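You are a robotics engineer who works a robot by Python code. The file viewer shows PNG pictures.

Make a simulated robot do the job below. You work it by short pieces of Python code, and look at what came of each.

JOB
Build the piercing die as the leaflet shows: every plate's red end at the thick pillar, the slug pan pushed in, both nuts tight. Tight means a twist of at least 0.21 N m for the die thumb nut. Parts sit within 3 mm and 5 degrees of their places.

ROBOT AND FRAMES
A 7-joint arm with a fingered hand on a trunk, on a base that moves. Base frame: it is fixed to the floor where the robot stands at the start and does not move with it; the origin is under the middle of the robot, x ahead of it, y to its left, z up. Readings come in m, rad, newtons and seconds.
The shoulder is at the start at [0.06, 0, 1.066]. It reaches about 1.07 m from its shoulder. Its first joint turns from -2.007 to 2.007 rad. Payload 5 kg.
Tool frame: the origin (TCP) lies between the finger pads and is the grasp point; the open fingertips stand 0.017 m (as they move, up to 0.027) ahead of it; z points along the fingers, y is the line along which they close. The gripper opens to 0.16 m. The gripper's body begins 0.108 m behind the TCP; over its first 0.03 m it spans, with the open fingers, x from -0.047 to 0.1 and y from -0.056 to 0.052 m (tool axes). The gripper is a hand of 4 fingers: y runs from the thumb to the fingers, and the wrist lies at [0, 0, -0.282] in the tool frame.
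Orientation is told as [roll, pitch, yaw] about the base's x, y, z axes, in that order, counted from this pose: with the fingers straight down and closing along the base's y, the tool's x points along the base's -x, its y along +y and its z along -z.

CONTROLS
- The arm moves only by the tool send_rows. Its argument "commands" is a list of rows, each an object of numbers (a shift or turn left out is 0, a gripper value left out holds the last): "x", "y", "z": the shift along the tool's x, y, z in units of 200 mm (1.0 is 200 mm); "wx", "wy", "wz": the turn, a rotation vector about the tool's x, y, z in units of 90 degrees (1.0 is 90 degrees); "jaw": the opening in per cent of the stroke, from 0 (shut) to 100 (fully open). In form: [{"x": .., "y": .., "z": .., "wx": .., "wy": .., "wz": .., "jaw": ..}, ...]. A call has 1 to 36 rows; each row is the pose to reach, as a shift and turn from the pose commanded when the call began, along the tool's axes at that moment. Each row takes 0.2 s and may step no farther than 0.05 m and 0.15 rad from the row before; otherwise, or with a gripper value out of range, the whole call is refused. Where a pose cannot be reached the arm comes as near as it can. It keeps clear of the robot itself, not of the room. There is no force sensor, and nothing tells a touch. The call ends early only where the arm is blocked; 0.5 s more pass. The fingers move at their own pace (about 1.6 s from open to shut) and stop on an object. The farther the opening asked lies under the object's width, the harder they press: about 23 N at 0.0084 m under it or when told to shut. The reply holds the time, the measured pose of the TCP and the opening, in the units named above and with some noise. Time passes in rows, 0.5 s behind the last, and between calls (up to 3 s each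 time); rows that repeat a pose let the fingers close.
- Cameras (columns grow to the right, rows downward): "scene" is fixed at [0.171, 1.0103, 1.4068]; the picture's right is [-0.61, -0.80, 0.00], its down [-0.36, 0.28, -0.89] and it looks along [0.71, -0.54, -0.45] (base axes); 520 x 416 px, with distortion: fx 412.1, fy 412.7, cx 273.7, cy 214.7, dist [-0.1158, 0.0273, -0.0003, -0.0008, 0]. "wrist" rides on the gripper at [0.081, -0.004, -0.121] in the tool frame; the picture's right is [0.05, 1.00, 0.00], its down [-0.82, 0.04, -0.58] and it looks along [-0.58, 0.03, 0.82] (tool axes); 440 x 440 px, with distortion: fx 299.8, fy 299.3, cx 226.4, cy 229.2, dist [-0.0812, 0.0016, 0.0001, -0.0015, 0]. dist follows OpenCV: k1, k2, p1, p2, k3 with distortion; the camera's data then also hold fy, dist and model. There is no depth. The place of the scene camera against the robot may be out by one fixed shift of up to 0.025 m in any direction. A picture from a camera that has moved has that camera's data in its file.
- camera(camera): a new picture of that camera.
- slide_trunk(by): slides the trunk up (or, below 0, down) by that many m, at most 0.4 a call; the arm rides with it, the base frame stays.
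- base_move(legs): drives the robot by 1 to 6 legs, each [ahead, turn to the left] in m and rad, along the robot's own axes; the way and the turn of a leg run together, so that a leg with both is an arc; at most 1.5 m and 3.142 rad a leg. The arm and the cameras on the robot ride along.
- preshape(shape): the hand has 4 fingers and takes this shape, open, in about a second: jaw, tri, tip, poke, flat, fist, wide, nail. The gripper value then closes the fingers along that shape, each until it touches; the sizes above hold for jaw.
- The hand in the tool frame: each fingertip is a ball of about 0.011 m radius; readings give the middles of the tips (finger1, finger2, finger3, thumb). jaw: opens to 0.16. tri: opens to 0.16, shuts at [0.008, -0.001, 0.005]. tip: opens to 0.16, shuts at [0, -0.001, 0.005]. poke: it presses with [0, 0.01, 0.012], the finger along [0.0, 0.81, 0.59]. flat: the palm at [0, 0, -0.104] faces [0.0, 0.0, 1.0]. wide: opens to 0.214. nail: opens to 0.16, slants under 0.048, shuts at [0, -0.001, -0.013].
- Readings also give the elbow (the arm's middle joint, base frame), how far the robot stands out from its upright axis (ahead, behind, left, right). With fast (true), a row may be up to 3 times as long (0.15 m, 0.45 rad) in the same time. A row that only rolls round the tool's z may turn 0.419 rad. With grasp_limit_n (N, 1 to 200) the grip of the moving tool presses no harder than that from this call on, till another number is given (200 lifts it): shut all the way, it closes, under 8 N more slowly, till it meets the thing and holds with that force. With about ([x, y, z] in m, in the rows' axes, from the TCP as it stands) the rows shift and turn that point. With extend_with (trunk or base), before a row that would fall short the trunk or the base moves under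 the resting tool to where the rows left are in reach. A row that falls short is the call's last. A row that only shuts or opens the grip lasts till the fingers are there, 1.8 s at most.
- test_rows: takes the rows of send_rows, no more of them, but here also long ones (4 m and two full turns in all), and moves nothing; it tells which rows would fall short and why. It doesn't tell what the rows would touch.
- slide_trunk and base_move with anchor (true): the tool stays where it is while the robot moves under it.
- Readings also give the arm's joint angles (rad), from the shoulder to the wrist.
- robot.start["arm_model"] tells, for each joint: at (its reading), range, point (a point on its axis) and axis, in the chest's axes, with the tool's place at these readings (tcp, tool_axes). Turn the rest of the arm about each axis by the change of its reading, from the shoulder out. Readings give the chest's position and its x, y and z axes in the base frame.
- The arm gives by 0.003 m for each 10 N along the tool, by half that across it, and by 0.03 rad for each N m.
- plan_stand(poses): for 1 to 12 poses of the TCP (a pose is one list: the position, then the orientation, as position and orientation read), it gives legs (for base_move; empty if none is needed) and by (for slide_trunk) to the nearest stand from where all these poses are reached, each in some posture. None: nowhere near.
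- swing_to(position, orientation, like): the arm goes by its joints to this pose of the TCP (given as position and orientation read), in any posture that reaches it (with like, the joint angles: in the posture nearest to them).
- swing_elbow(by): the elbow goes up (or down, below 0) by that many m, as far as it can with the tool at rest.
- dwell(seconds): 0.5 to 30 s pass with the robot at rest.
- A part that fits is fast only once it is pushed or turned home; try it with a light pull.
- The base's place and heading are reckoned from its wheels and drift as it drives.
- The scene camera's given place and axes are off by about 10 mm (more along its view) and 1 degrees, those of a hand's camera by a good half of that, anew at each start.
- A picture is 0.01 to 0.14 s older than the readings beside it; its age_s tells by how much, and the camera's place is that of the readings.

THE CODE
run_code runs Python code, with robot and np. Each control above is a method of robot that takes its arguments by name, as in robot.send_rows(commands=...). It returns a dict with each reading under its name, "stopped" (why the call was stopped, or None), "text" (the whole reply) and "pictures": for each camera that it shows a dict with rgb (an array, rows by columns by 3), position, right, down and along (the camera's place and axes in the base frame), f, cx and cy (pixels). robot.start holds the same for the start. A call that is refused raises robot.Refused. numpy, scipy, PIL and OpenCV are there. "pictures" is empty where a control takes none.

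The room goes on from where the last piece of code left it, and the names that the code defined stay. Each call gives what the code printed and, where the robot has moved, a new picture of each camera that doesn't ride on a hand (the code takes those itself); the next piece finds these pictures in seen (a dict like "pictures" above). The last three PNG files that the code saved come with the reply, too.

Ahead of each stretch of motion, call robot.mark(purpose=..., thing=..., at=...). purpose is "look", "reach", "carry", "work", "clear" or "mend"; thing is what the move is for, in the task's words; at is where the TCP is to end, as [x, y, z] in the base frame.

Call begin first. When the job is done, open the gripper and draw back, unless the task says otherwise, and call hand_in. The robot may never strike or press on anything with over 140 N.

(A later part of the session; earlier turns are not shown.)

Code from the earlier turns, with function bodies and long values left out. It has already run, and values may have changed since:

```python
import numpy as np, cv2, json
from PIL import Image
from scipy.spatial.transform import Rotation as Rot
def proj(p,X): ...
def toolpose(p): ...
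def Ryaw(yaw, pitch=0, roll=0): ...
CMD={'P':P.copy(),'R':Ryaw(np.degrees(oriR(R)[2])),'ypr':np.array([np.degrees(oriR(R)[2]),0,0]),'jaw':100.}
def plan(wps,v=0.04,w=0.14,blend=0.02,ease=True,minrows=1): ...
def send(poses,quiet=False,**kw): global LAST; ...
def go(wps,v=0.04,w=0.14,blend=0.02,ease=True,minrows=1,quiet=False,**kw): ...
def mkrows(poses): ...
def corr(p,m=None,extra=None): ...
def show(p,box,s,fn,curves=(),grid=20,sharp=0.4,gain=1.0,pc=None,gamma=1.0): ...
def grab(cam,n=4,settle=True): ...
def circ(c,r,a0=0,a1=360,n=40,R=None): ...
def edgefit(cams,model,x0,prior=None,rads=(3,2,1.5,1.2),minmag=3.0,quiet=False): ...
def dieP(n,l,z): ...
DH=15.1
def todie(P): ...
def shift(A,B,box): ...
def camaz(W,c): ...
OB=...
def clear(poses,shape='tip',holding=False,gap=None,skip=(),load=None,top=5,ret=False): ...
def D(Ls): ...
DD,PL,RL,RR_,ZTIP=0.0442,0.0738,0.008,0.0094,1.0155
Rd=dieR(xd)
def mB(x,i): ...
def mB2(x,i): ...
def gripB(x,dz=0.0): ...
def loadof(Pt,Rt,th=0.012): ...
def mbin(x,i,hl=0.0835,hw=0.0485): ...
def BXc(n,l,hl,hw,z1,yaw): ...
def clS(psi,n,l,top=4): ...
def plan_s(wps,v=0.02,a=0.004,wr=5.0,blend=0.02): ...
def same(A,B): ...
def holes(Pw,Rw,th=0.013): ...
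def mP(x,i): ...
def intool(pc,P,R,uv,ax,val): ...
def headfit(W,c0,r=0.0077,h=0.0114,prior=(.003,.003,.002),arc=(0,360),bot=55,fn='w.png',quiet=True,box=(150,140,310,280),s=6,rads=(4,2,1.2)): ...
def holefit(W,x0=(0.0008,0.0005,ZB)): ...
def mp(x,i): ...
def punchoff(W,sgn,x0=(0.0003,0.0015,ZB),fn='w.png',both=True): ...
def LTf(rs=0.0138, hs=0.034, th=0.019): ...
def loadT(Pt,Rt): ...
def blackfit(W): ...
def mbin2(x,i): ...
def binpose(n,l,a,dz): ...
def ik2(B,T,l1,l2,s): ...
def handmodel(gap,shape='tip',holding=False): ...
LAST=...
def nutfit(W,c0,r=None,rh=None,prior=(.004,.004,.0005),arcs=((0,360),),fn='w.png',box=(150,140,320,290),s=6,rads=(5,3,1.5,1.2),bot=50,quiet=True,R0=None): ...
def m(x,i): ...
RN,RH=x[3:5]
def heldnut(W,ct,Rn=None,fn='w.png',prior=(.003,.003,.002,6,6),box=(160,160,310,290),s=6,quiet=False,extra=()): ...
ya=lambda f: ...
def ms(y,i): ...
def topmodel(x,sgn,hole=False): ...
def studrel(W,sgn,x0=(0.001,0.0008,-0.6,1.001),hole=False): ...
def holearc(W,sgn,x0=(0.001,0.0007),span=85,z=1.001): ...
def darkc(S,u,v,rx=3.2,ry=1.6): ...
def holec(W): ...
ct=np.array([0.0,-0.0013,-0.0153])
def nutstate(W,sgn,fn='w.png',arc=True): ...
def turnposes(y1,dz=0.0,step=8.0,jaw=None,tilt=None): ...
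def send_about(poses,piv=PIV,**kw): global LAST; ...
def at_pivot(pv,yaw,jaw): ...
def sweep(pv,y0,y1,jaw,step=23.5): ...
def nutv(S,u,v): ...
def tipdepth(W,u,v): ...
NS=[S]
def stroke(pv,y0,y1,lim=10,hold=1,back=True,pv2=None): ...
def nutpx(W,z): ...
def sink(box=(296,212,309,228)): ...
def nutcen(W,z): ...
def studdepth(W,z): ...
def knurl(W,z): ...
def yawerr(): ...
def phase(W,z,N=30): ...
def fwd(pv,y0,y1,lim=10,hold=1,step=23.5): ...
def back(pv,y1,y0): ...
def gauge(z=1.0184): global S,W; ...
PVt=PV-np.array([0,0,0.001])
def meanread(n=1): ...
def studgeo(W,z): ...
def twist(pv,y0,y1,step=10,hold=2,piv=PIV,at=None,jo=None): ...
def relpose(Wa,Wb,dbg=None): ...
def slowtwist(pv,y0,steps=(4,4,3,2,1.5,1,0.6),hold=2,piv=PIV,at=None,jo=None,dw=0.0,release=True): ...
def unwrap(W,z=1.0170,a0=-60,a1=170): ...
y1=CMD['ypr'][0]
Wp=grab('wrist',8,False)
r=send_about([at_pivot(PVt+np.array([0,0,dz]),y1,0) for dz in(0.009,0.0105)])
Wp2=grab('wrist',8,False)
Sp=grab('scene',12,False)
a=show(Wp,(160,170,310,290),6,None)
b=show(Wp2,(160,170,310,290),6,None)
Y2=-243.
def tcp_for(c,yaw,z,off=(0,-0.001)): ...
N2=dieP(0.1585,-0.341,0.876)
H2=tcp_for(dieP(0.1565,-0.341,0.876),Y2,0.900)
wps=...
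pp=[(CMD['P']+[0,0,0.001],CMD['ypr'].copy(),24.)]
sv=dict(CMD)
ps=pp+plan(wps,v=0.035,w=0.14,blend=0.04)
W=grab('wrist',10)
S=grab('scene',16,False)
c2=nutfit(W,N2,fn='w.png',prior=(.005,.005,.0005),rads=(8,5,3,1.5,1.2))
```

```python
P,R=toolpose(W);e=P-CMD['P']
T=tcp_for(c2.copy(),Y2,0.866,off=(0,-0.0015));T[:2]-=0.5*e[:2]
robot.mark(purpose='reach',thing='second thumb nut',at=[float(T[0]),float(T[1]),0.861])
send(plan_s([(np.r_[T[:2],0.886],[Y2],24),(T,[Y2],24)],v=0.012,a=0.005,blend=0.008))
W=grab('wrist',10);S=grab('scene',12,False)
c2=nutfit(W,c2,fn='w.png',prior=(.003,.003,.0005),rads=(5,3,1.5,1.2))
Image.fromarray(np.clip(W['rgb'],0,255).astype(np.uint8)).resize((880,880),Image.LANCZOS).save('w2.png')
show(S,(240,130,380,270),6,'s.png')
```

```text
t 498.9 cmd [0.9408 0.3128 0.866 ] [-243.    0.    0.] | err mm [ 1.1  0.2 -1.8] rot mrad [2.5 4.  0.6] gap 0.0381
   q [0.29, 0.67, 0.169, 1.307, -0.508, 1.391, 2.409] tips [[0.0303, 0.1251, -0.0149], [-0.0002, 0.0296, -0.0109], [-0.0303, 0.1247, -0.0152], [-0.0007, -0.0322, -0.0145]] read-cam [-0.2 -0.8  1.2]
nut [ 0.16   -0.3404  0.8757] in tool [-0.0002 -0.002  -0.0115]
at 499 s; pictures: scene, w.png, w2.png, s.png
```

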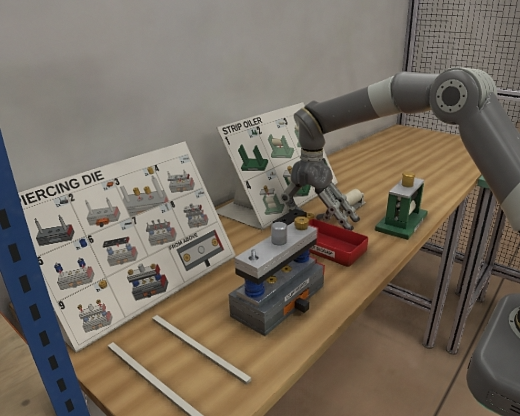

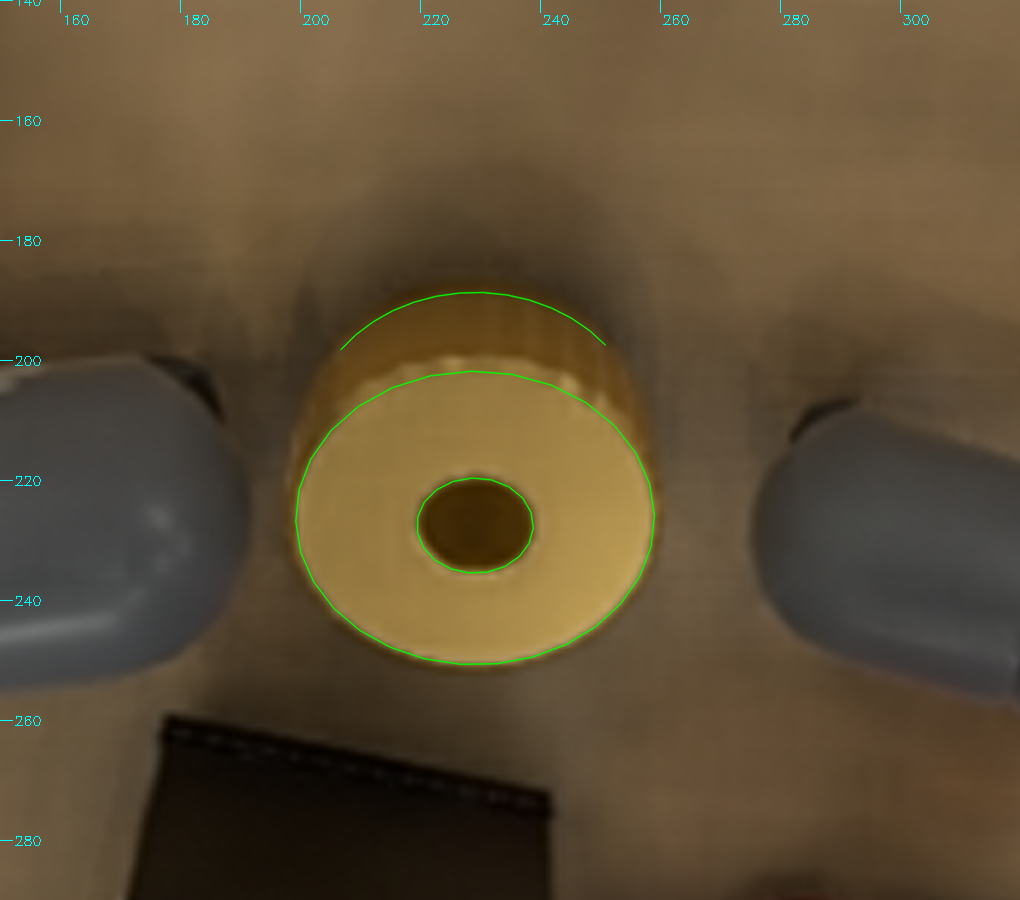

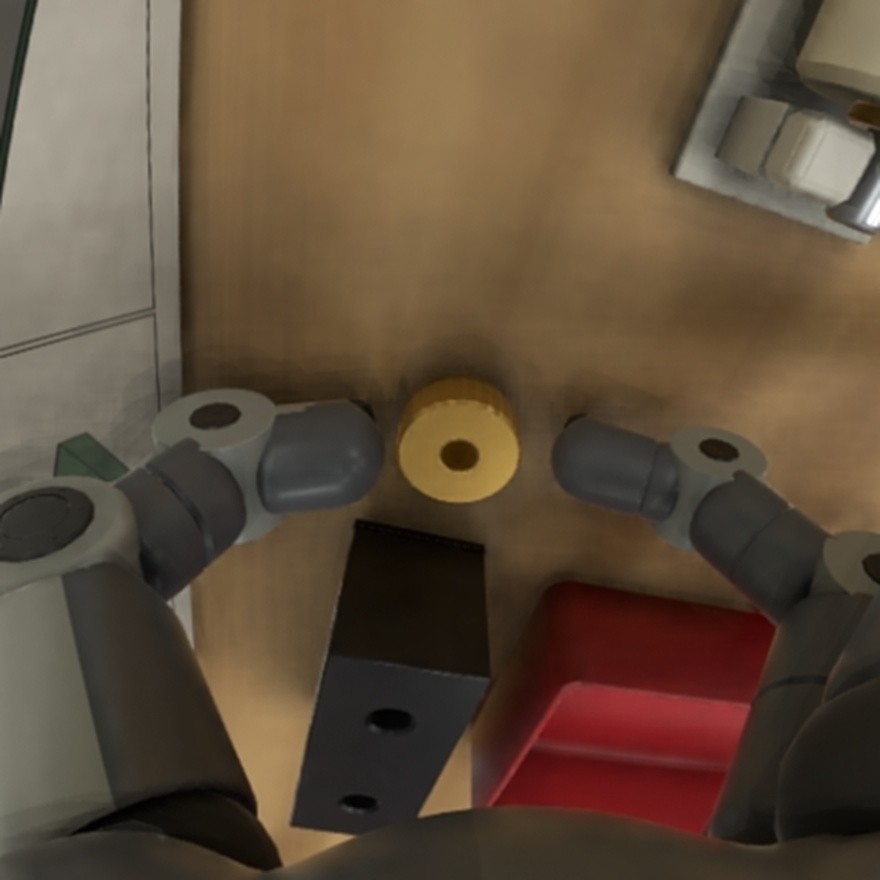

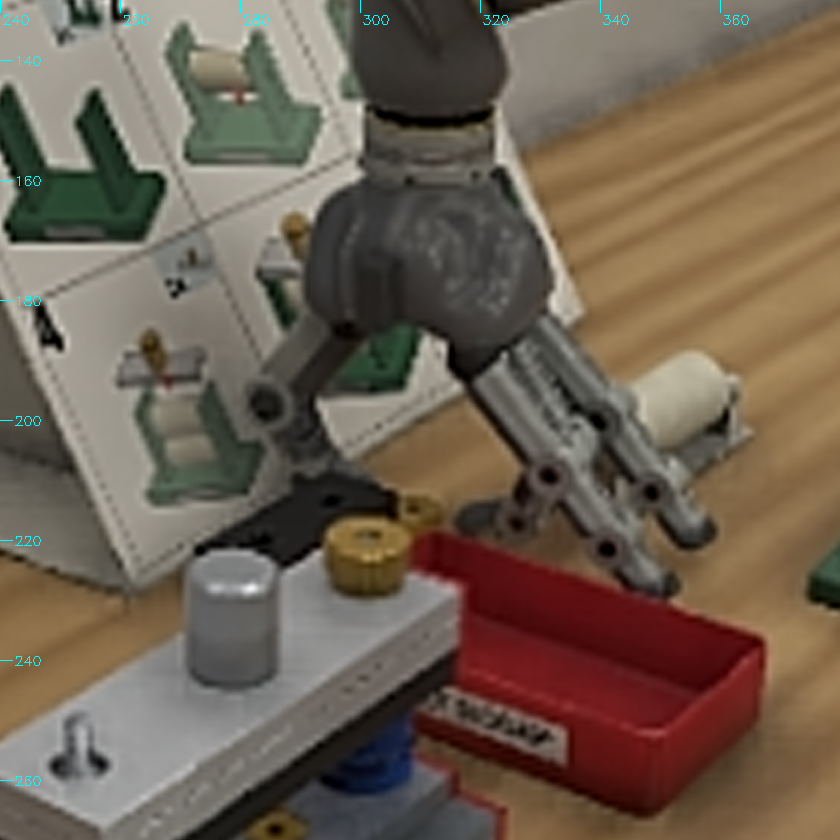

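```python
G=CMD['P'].copy();G[2]=0.8618;G+=Ryaw(Y2,0,0)@np.array([0,-0.0004,0]);yy=np.array([Y2,0,0.])
send([(np.r_[G[:2],0.8632],yy,24.),(G,yy,24.),(G,yy,24.),(G,yy,0.),(G,yy,0.)],grasp_limit_n=10)
W=grab('wrist',8)
c,Ro,ct2=heldnut(W,np.array([0,-0.0013,-0.0153]),fn='w.png')
```

```text
t 501.2 cmd [0.9411 0.3129 0.8618] [-243.    0.    0.] | err mm [0.1 0.1 1.6] rot mrad [-0.6 11.3  0.4] gap 0.0233
   q [0.284, 0.679, 0.166, 1.295, -0.515, 1.405, 2.407] tips [[0.0304, 0.1102, -0.0034], [-0.0001, 0.0213, -0.012], [-0.0294, 0.1103, -0.0026], [-0.0005, -0.0258, -0.0138]] read-cam [ 0.  -1.2  0.5]
nut top [ 0.1582 -0.3389  0.8756] in tool [-0.0017 -0.0009 -0.0122] axis in tool deg [4.2 2.2] axis die deg [-0.7 -4.7]
at 501 s; pictures: scene, w.png
```

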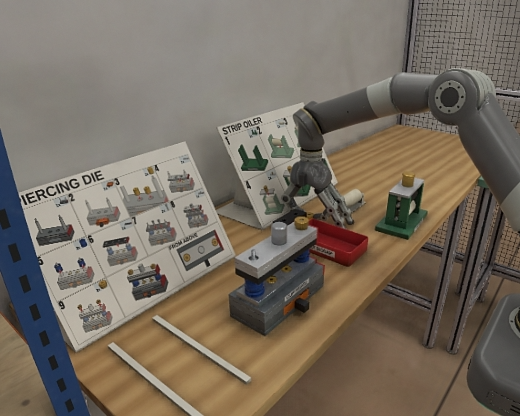

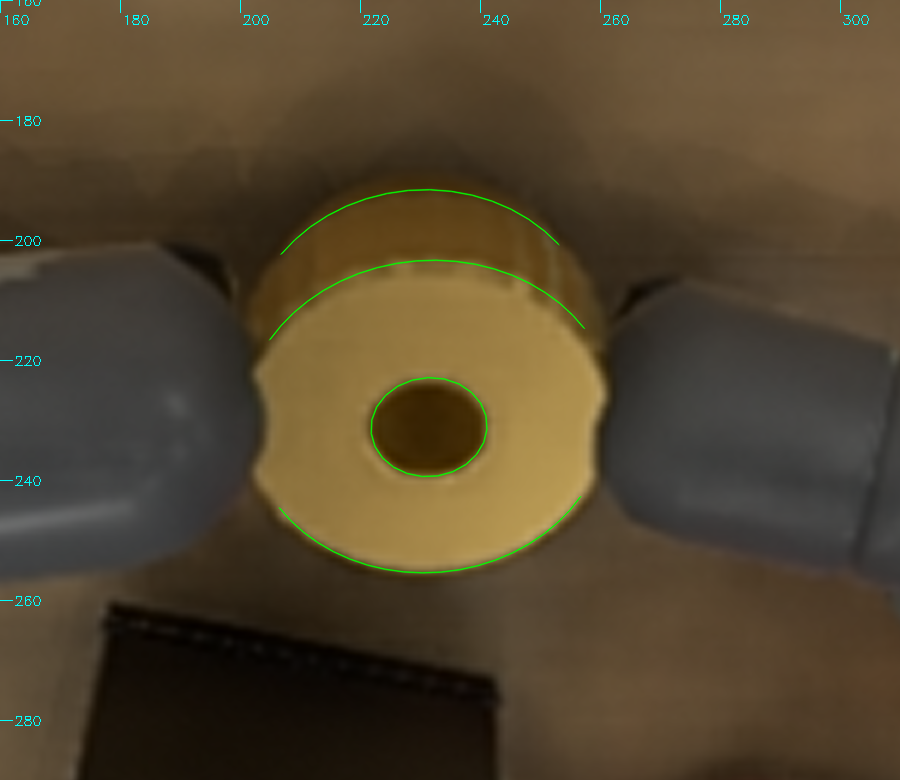

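```python
STUD=(0.0005,0.0742)
HL=at_pivot(dieP(*STUD,1.050),-20,0)[0]
robot.mark(purpose='carry',thing='second thumb nut',at=[float(HL[0]),float(HL[1]),1.005])
send([(G+[0,0,dz],yy,0.) for dz in(0.004,0.011,0.019,0.027,0.035,0.043)])
W=grab('wrist',10);Wheld=W
c,Ro,ct2=heldnut(W,np.array([0,-0.0013,-0.0145]),fn='w.png')
P,R=toolpose(W);hc=holec(W);print('hole in tool',R.T@(hc-P),proj(corr(W),hc[None]))
S=grab('scene',12,False);show(S,(280,170,370,240),10,'s.png')
```

```text
t 502.7 cmd [0.9411 0.3129 0.9048] [-243.    0.    0.] | err mm [ 1.4  0.5 -0.2] rot mrad [1.  2.3 1.8] gap 0.0233
   q [0.278, 0.639, 0.155, 1.251, -0.531, 1.496, 2.36] tips [[0.0294, 0.0939, 0.0036], [-0.0001, 0.0213, -0.012], [-0.0301, 0.0942, 0.0046], [-0.0004, -0.0257, -0.0142]] read-cam [-0.5 -0.6  1.4]
nut top [ 0.1602 -0.3413  0.9203] in tool [ 0.0008 -0.0012 -0.0157] axis in tool deg [1.4 1.3] axis die deg [-0.8 -1.7]
hole in tool [ 0.0003 -0.0011 -0.0153] [[231.2055 231.5338]]
at 503 s; pictures: scene, w.png, s.png
```

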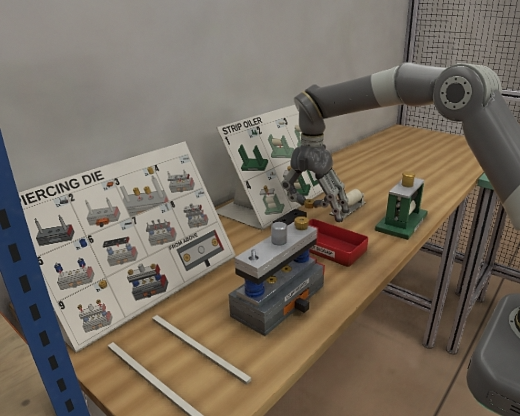

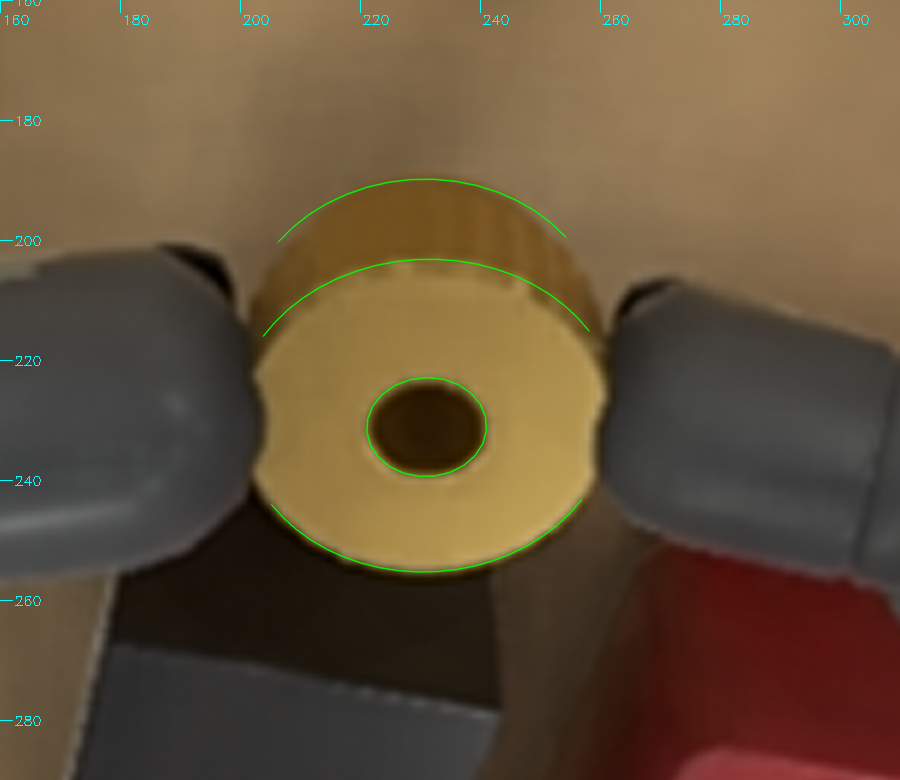

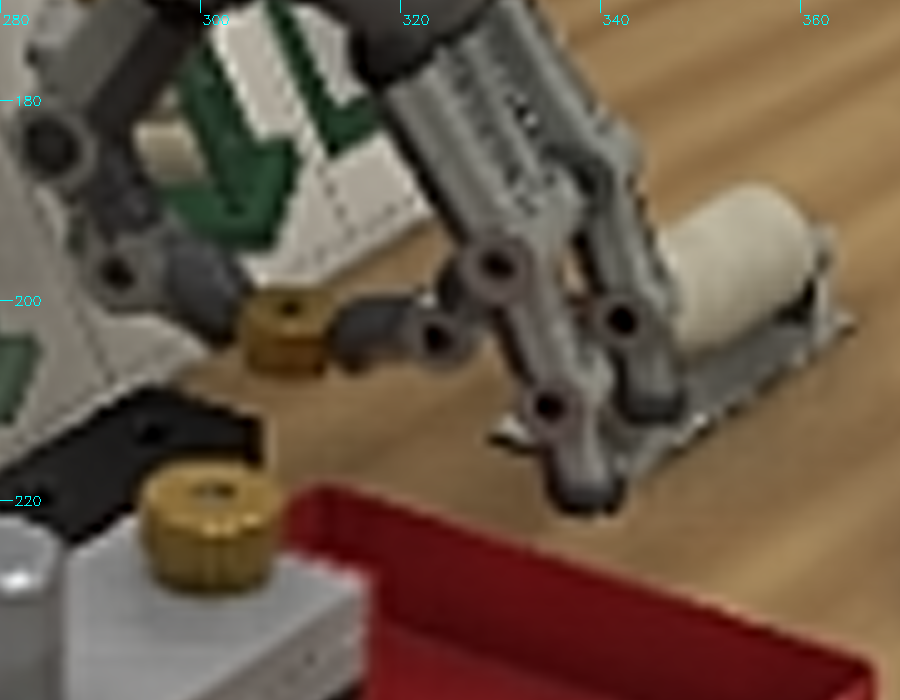

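```python
OB['nut1']=('c',np.array([0,-PL,1.009]),0.015,0.008)
YL0,YL1=-20.,-114.
HL=at_pivot(dieP(*STUD,1.050),YL0,0)[0]
wps=[(dieP(0.135,-0.325,0.985),[-232],0),(dieP(0.045,-0.130,1.075),[-125],0),(dieP(0.002,0.066,1.072),[-24],0),(HL,[YL0],0)]
ps=plan(wps,v=0.03,w=0.145,blend=0.04)
load=(np.array([[0,-0.001,-0.007]]),np.array([0.016]))
clear(ps,'nail',holding=True,gap=0.0233,skip=('nut2',),load=load,top=7)
print(robot.test_rows(commands=mkrows(ps[:36]))['text'])
PVL=dieP(*STUD,1.0129)
for y in np.arange(0,-135,-10.):
    o=clear([at_pivot(PVL,y,24)],'nail',holding=False,skip=('nut2','top','pilL','black','spring1','spring2'),ret=True,top=2);o2=clear([at_pivot(PVL,y,0)],'nail',holding=True,gap=0.023,skip=('nut2','pilL'),ret=True,top=3)
    print(y,[(n,round(v[0]*1000),v[1]) for n,v in o],[(n,round(v[0]*1000),v[1]) for n,v in o2])
```

```text
clear: [('pilL', 15, 'load', 29), ('cradle', 19, 'f1c', 0), ('shank', 24, 'thumb', 29), ('holder', 27, 'load', 0), ('bin', 28, 'f3c', 0), ('top', 30, 'load', 29), ('leaf2', 40, 'thumb', 0)] rows 30
every row is in reach
fingertips at the last pose, as now bent (base frame): [[0.687, 0.772, 1.037], [0.691, 0.693, 1.053], [0.744, 0.752, 1.036], [0.674, 0.649, 1.056]]
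0.0 [('shank', -9, 'thumb'), ('punchL', 17, 'thumb')] [('shank', -6, 'thumb'), ('top', 3, 'thumb'), ('punchL', 18, 'thumb')]
-10.0 [('shank', 1, 'thumb'), ('punchL', 19, 'thumb')] [('shank', 2, 'thumb'), ('top', 3, 'thumb'), ('punchL', 20, 'thumb')]
-20.0 [('shank', 12, 'thumb'), ('punchL', 22, 'thumb')] [('top', 3, 'f2'), ('shank', 12, 'thumb'), ('punchL', 23, 'thumb')]
-30.0 [('shank', 22, 'thumb'), ('punchL', 26, 'thumb')] [('top', 3, 'f2'), ('shank', 22, 'thumb'), ('black', 26, 'f2')]
-40.0 [('punchL', 30, 'thumb'), ('shank', 31, 'thumb')] [('top', 3, 'f2'), ('black', 26, 'f2'), ('punchL', 30, 'thumb')]
-50.0 [('punchL', 34, 'thumb'), ('shank', 39, 'thumb')] [('top', 3, 'f2'), ('black', 26, 'f2'), ('punchL', 33, 'thumb')]
-60.0 [('punchL', 38, 'thumb'), ('shank', 44, 'thumb')] [('top', 3, 'f2'), ('black', 26, 'f2'), ('punchL', 37, 'thumb')]
-70.0 [('punchL', 43, 'thumb'), ('shank', 50, 'thumb')] [('top', 3, 'f2'), ('black', 26, 'f2'), ('punchL', 40, 'thumb')]
-80.0 [('punchL', 44, 'f2'), ('shank', 52, 'f2')] [('top', 3, 'f2'), ('black', 26, 'f2'), ('punchL', 41, 'f2')]
-90.0 [('punchL', 40, 'f2'), ('shank', 47, 'f2')] [('top', 3, 'f2'), ('black', 26, 'f2'), ('punchL', 38, 'f2')]
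-100.0 [('punchL', 35, 'f2'), ('shank', 41, 'f2')] [('top', 3, 'f2'), ('black', 26, 'f2'), ('punchL', 34, 'f2')]
-110.0 [('punchL', 31, 'f2'), ('shank', 34, 'f3')] [('top', 3, 'f2'), ('shank', 22, 'f3c'), ('black', 26, 'f2')]
-120.0 [('shank', 24, 'f3'), ('punchL', 27, 'f2')] [('top', 3, 'f2'), ('shank', 10, 'f3c'), ('black', 16, 'f3c')]
-130.0 [('shank', 15, 'f3'), ('punchL', 23, 'f2')] [('top', -9, 'f3c'), ('shank', -2, 'f3c'), ('black', 8, 'f3c')]
at 503 s; pictures: scene
```

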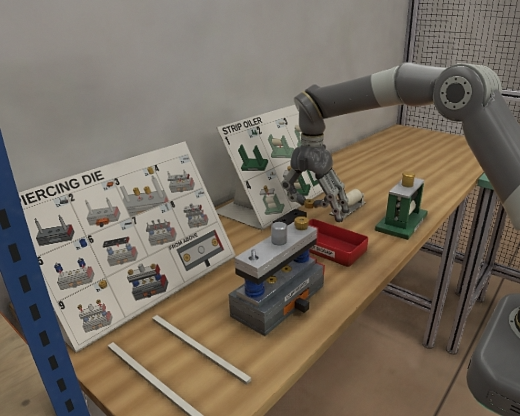

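```python
YL0,YL1=-18.,-116.
HL=at_pivot(dieP(*STUD,1.048),YL0,0)[0]
wps=[(dieP(0.135,-0.325,0.985),[-232],0),(dieP(0.045,-0.130,1.075),[-125],0),(dieP(0.002,0.066,1.072),[-22],0),(HL,[YL0],0)]
go(wps,v=0.03,w=0.145,blend=0.04)
W=grab('wrist',12);S=grab('scene',16,False)
P,R=toolpose(W);hc=holec(W);print('hole',todie(hc),'in tool',R.T@(hc-P),proj(corr(W),hc[None]))
h,cur=holearc(W,+1);print('plate hole',h)
show(W,(160,130,310,290),6,'w.png',cur);show(S,(215,195,305,285),10,'s.png')
```

```text
t 509.3 cmd [0.682 0.674 1.038] [-18.   0.   0.] | err mm [ 0.6  1.6 -1.1] rot mrad [ 3.7  1.6 -4.6] gap 0.0237
   q [0.065, 0.459, 0.901, 1.372, -0.906, 1.778, -0.74] tips [[0.0294, 0.0939, 0.0036], [-0.0001, 0.0213, -0.012], [-0.0301, 0.0942, 0.0046], [-0.0002, -0.0259, -0.0138]] read-cam [ 0.8 -1.5  2.1]
hole [0.0013 0.0757 1.0522] in tool [ 0.0003 -0.0013 -0.0153] [[230.7838 231.5952]]
plate hole [0.0001 0.0756]
at 509 s; pictures: scene, w.png, s.png
```

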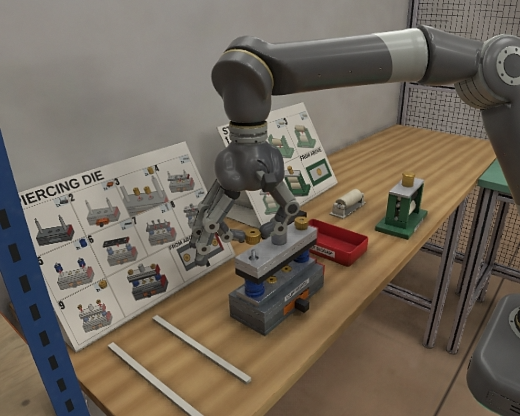

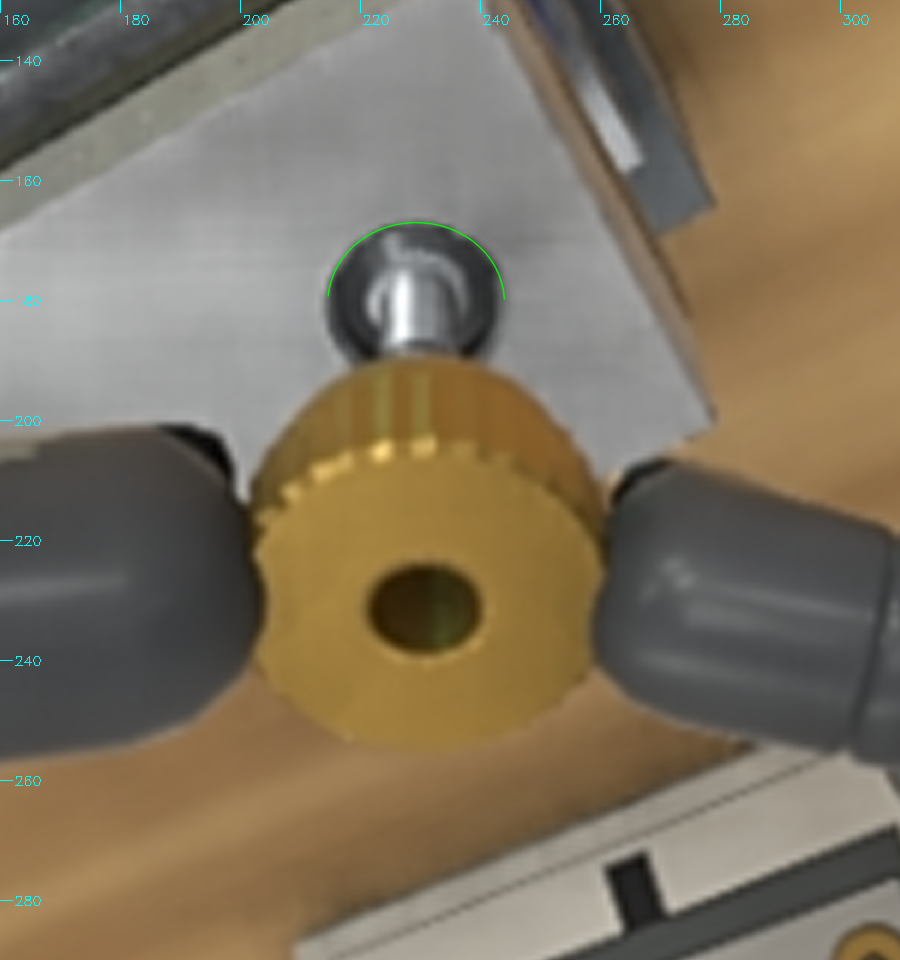

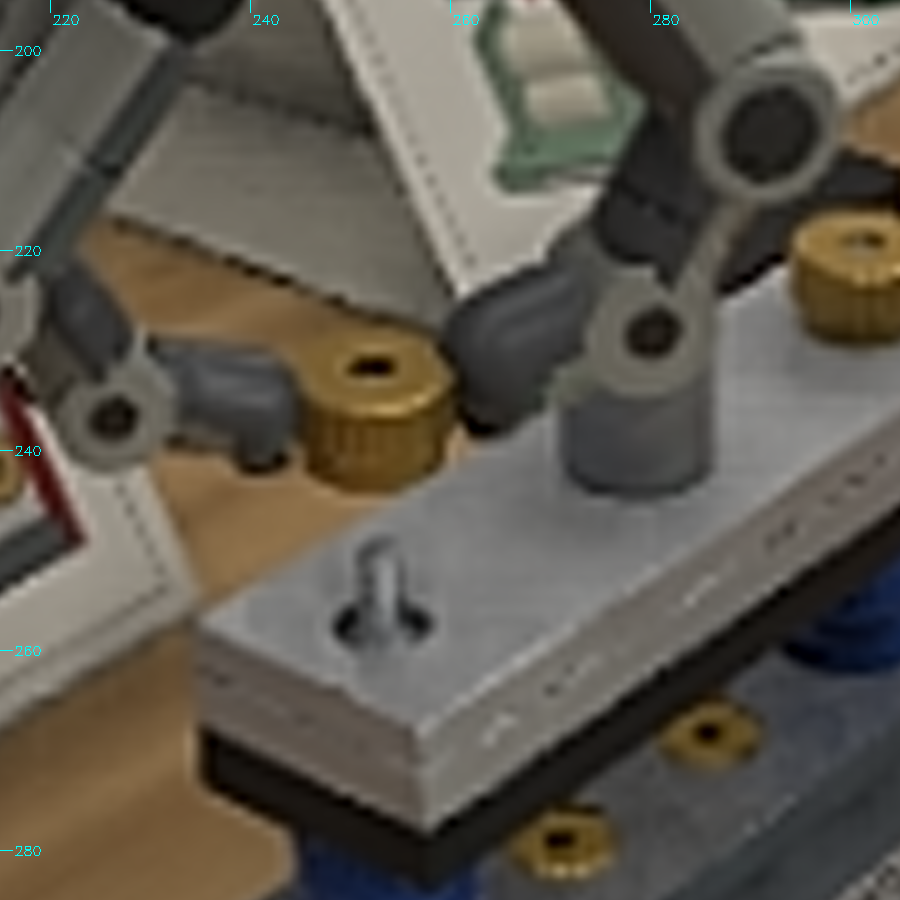

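```python
def leftfit(W,span=115,z=1.001,fn='w.png',r0=0.0084,pr=0.001):
    pc=corr(W);az=camaz(W,dieP(0,PL,z))-DH
    m=lambda x,i: D([circ([x[0],x[1],z],x[2],az-span,az+span,40)])
    x=edgefit([pc],m,[0.0003,0.0752,r0],prior=(.003,.003,pr),rads=(3,2,1.2),quiet=True)
    P,R=toolpose(W);hc=holec(W);cur=m(x,0)
    cur+=[(np.array([dieP(x[0],x[1],zz) for zz in(0.995,1.016)]),(255,0,0)),(np.array([[hc[0],hc[1],zz] for zz in(0.995,1.05)]),(0,0,255))]+D([circ([x[0],x[1],1.0157],0.0032,n=20)])
    if fn: show(W,(200,155,262,245),12,fn,cur,gamma=0.9)
    return x,todie(hc)
x,hd=leftfit(W);print(x,hd,camaz(W,dieP(0,PL,1.0)))
def plateedges(W):
    pc=corr(W)
    def m(x,i):
        Ro=Rot.from_euler('z',x[2],degrees=True).as_matrix();c=np.array([x[0],x[1],1.001+x[3]])
        L=lambda a,b:c+np.linspace(np.array(a),np.array(b),25)@Ro.T
        return D([L([-0.0274,0.02,0],[-0.0274,0.090,0]),L([-0.024,0.0938,0],[0.024,0.0938,0]),L([0.0274,0.091,0],[0.0274,0.086,0])])
    x=edgefit([pc],m,[0,0.001,0,0],prior=(.003,.003,0.5,.0003),rads=(4,2,1.2),quiet=True);show(W,(130,100,310,240),5,'s.png',m(x,0));return x
print(plateedges(W))
```

```text
[-0.0002  0.0755  0.0086] [0.0013 0.0757 1.0522] 163.8522856574599
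[-0.0004  0.0021 -0.6677  0.0006]
at 509 s; pictures: w.png, s.png
```

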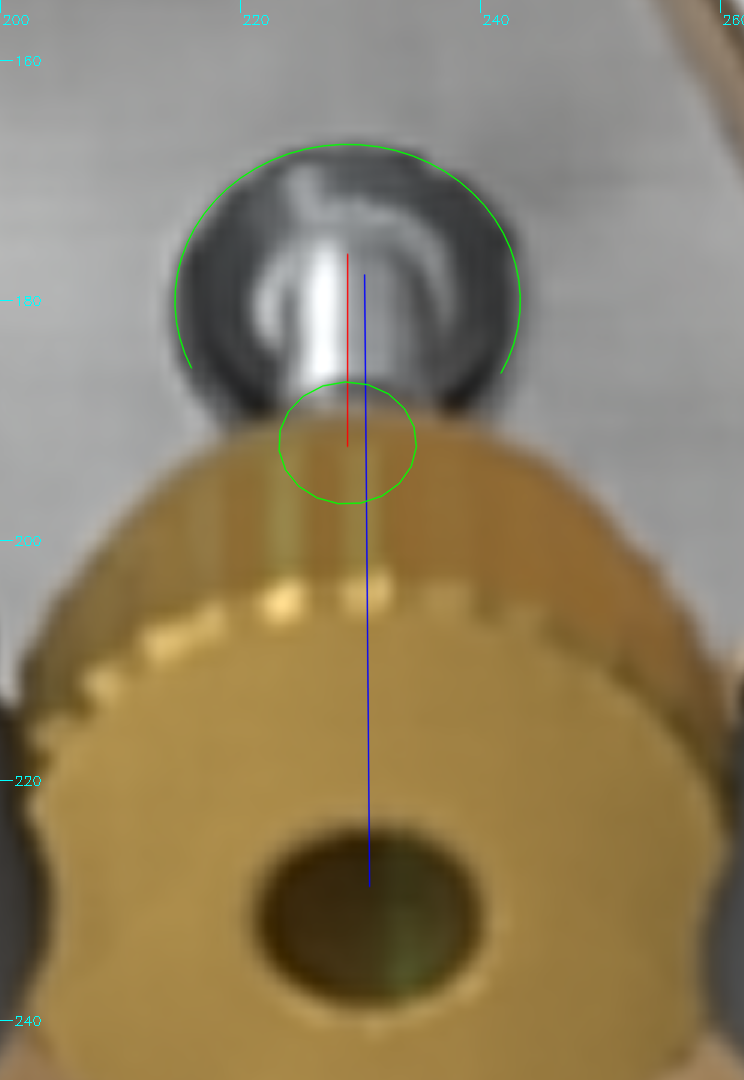

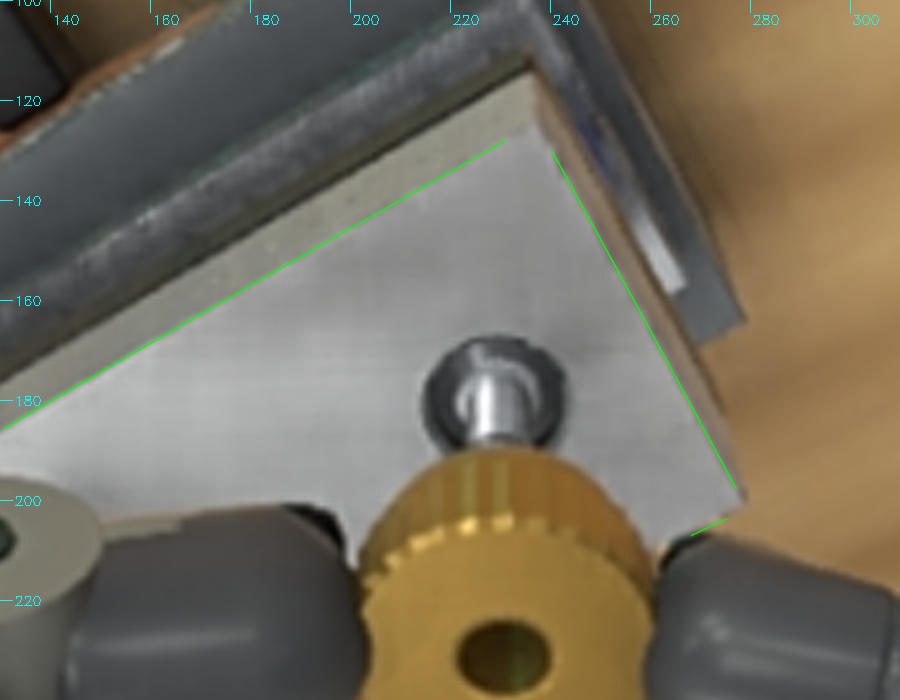

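```python
yl=np.array([YL0,0,0.])
T=CMD['P']+Rd@np.array([-0.0012,0.0001,0]);T[2]=1.0205
send(plan_s([(T,[YL0],0)],v=0.008,a=0.004))
W=grab('wrist',12);S=grab('scene',16,False)
x,hd=leftfit(W,span=70,r0=0.0086,pr=0.00005,fn=None);print(x,hd,plateedges(W))
P,R=toolpose(W);hc=holec(W);print('in tool',R.T@(hc-P))
pc=corr(W);az=camaz(W,dieP(0,PL,1.001))-DH
show(W,(190,160,275,260),10,'w.png',D([circ([x[0],x[1],1.001],x[2],az-70,az+70,30)]));show(S,(225,215,285,275),14,'s2.png')
```

```text
t 510.5 cmd [0.6808 0.6737 1.0205] [-18.   0.   0.] | err mm [1.9 0.8 0.4] rot mrad [ 4.3  1.8 -6.5] gap 0.0237
   q [0.086, 0.469, 0.923, 1.414, -0.897, 1.728, -0.7] tips [[0.0294, 0.0939, 0.0036], [-0.0001, 0.0213, -0.012], [-0.0301, 0.0942, 0.0046], [-0.0002, -0.0259, -0.0138]] read-cam [0.3 0.9 0.2]
[0.0003 0.0748 0.0082] [0.0012 0.0747 1.0362] [-0.0006  0.0011 -0.9509  0.0023]
in tool [ 0.0003 -0.0013 -0.0153]
at 510 s; pictures: scene, s.png, w.png, s2.png
```

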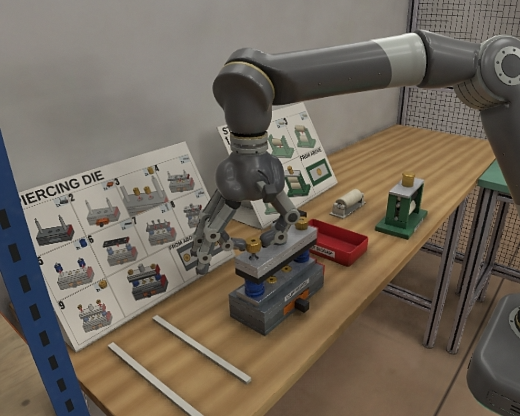

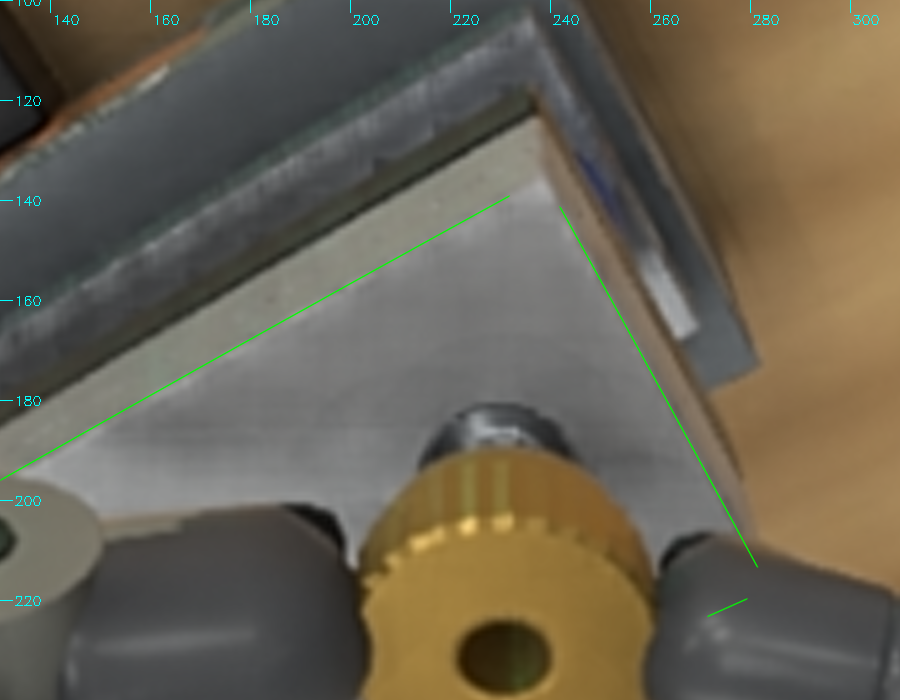

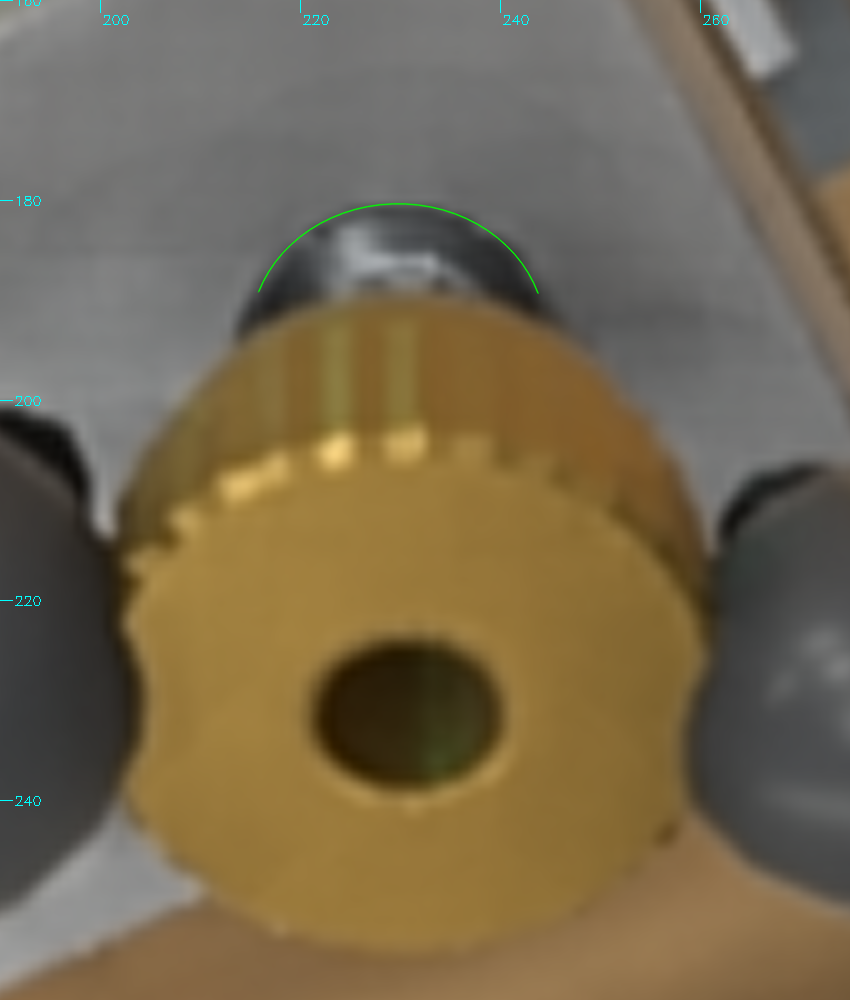

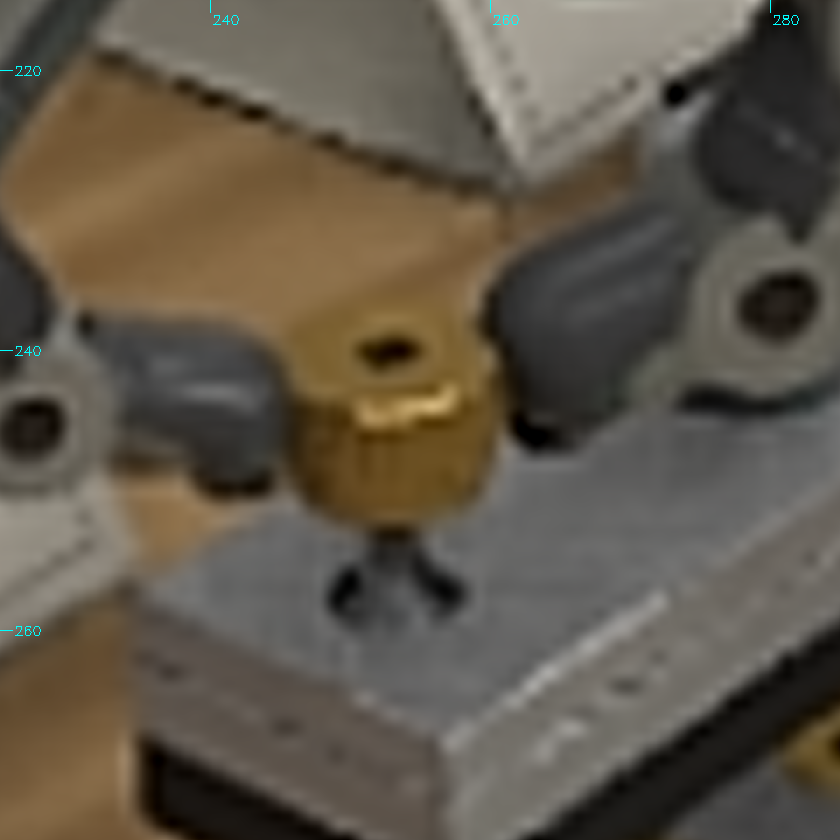

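```python
T=CMD['P']+Rd@np.array([-0.0005,0.0,0])
send([(np.r_[T[:2],z],yl,0.) for z in(1.018,1.015,1.012,1.009,1.0065,1.0045)])
W=grab('wrist',12);S=grab('scene',16,False)
P,R=toolpose(W);hc=holec(W);print('hole',todie(hc),'in tool',R.T@(hc-P),proj(corr(W),hc[None]))
c,Ro,ctn=heldnut(W,ct,fn=None)
show(W,(190,170,275,265),10,'w.png');show(S,(225,215,285,275),14,'s2.png')
```

```text
t 512.1 cmd [0.6803 0.6736 1.0045] [-18.   0.   0.] | err mm [-0.7 -0.7  7.6] rot mrad [ 0.8 -2.7 -0.7] gap 0.0235
   q [0.089, 0.468, 0.922, 1.442, -0.888, 1.698, -0.684] tips [[0.0294, 0.0939, 0.0036], [-0.0003, 0.0187, -0.0139], [-0.0301, 0.0942, 0.0046], [-0.0003, -0.0256, -0.0157]] read-cam [ 0.7 -1.3  0.1]
hole [-0.0013  0.0745  1.0274] in tool [-0.0003 -0.0002 -0.0153] [[232.9718 232.7803]]
nut top [-0.0014  0.0732  1.0269] in tool [-0.001  -0.0014 -0.0148] axis in tool deg [6.2 8.1] axis die deg [-0.9 10.1]
at 512 s; pictures: scene, w.png, s2.png
```

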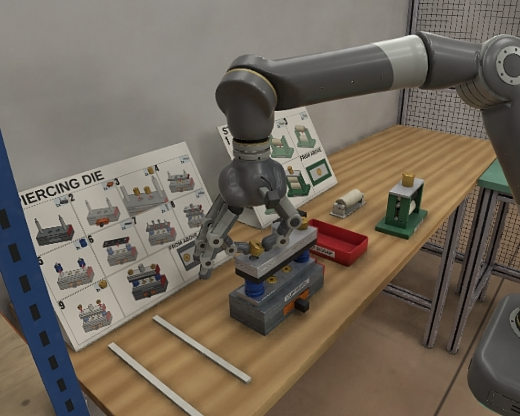

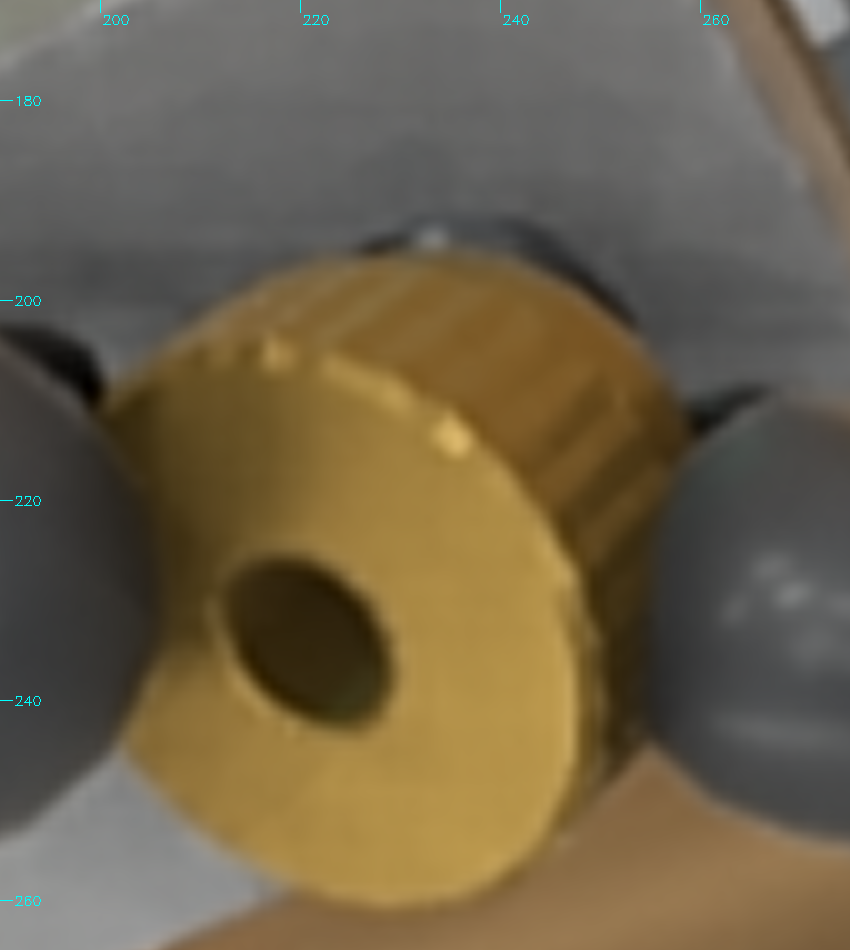

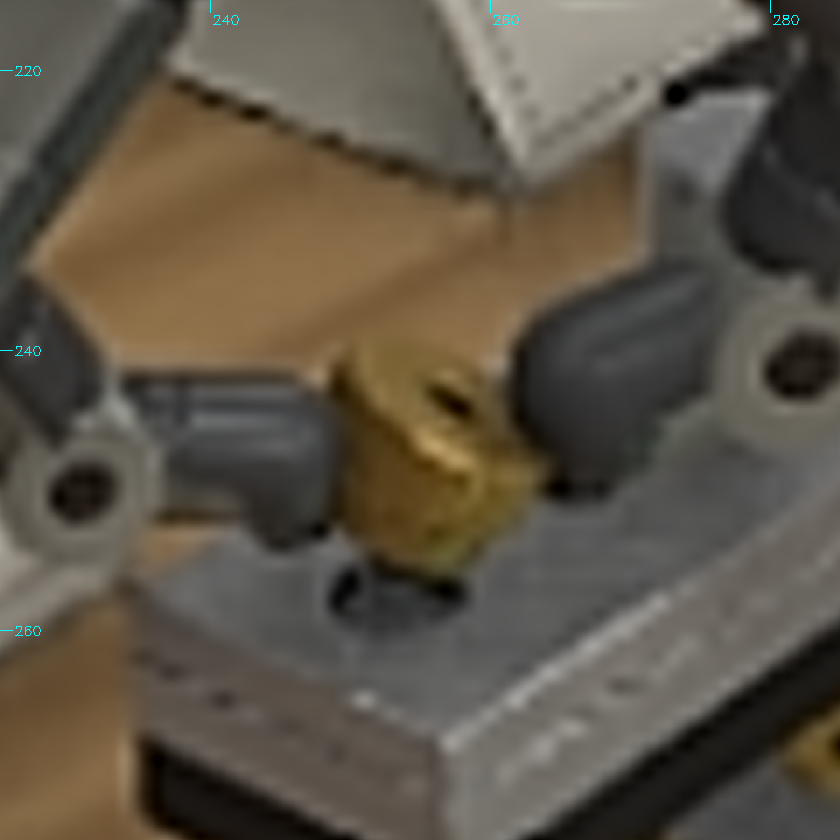

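```python
def tiltfit(W,c_t,n_t,prior=(.003,.003,.003,15,15),fn='w.png',top_arc=(-170,60),rads=(5,3,2,1.2),bot_arc=None,box=(190,170,275,270),s=10,extra=()):
    """nut pose in the tool frame; c_t top centre, n_t axis (out of the top)"""
    P,R=toolpose(W);pc=corr(W)
    def frame(x):
        n=Rot.from_rotvec(np.radians([x[3],x[4],0])).as_matrix()@n_t;n=n/np.linalg.norm(n)
        ex=np.array([1.,0,0]);ex=ex-n*(n@ex);ex/=np.linalg.norm(ex);return c_t+x[:3],np.c_[ex,np.cross(n,ex),n]
    def m(x,i):
        c,F=frame(x);cw=P+R@c;Fw=R@F
        L=[circ(cw,RN+0.0003,*top_arc,40,Fw),circ(cw,RH,0,360,24,Fw)]
        if bot_arc: L.append(circ(cw-Fw[:,2]*0.016,RN+0.0006,*bot_arc,20,Fw))
        return L
    x=edgefit([pc],m,np.zeros(5),prior=prior,rads=rads,quiet=True);c,F=frame(x)
    cw=P+R@c;Fw=R@F
    if fn: show(W,box,s,fn,m(x,0)+[(circ(cw-Fw[:,2]*0.016,RN+0.0006,0,360,40,Fw),(0,128,255))]+list(extra),gamma=0.9)
    print('top in tool',np.round(c*1000,1),'axis',np.round(F[:,2],3),'tilt',round(np.degrees(np.arccos(-F[2,2])),1),'bottom in tool',np.round((c-F[:,2]*0.016)*1000,1))
    return c,F
Wx=W;Sx=S
n0=np.array([0,-np.sin(np.radians(38)),-np.cos(np.radians(38))])
cT,FT_=tiltfit(W,np.array([0,-0.006,-0.017]),n0,top_arc=(-215,10),bot_arc=(-70,10))
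P,R=toolpose(W)
x=plateedges(W);print('plate',x)
for st in((0.0005,0.0747),):print('stud tip in tool',R.T@(dieP(*st,1.0158)-P)*1000)
print(LAST['fingertips'],LAST['position'],P)
```

```text
top in tool [ -4.   -5.8 -12. ] axis [ 0.05  -0.489 -0.871] tilt 29.4 bottom in tool [-4.8  2.   1.9]
plate [ 0.0002  0.0022 -0.6619  0.    ]
stud tip in tool [-1.6747  0.8478 -3.6974]
[[0.0294, 0.0939, 0.0036], [-0.0003, 0.0187, -0.0139], [-0.0301, 0.0942, 0.0046], [-0.0003, -0.0256, -0.0157]] [0.6803, 0.6716, 1.0122] [0.6796 0.6729 1.0121]
at 512 s; pictures: w.png, s.png
```

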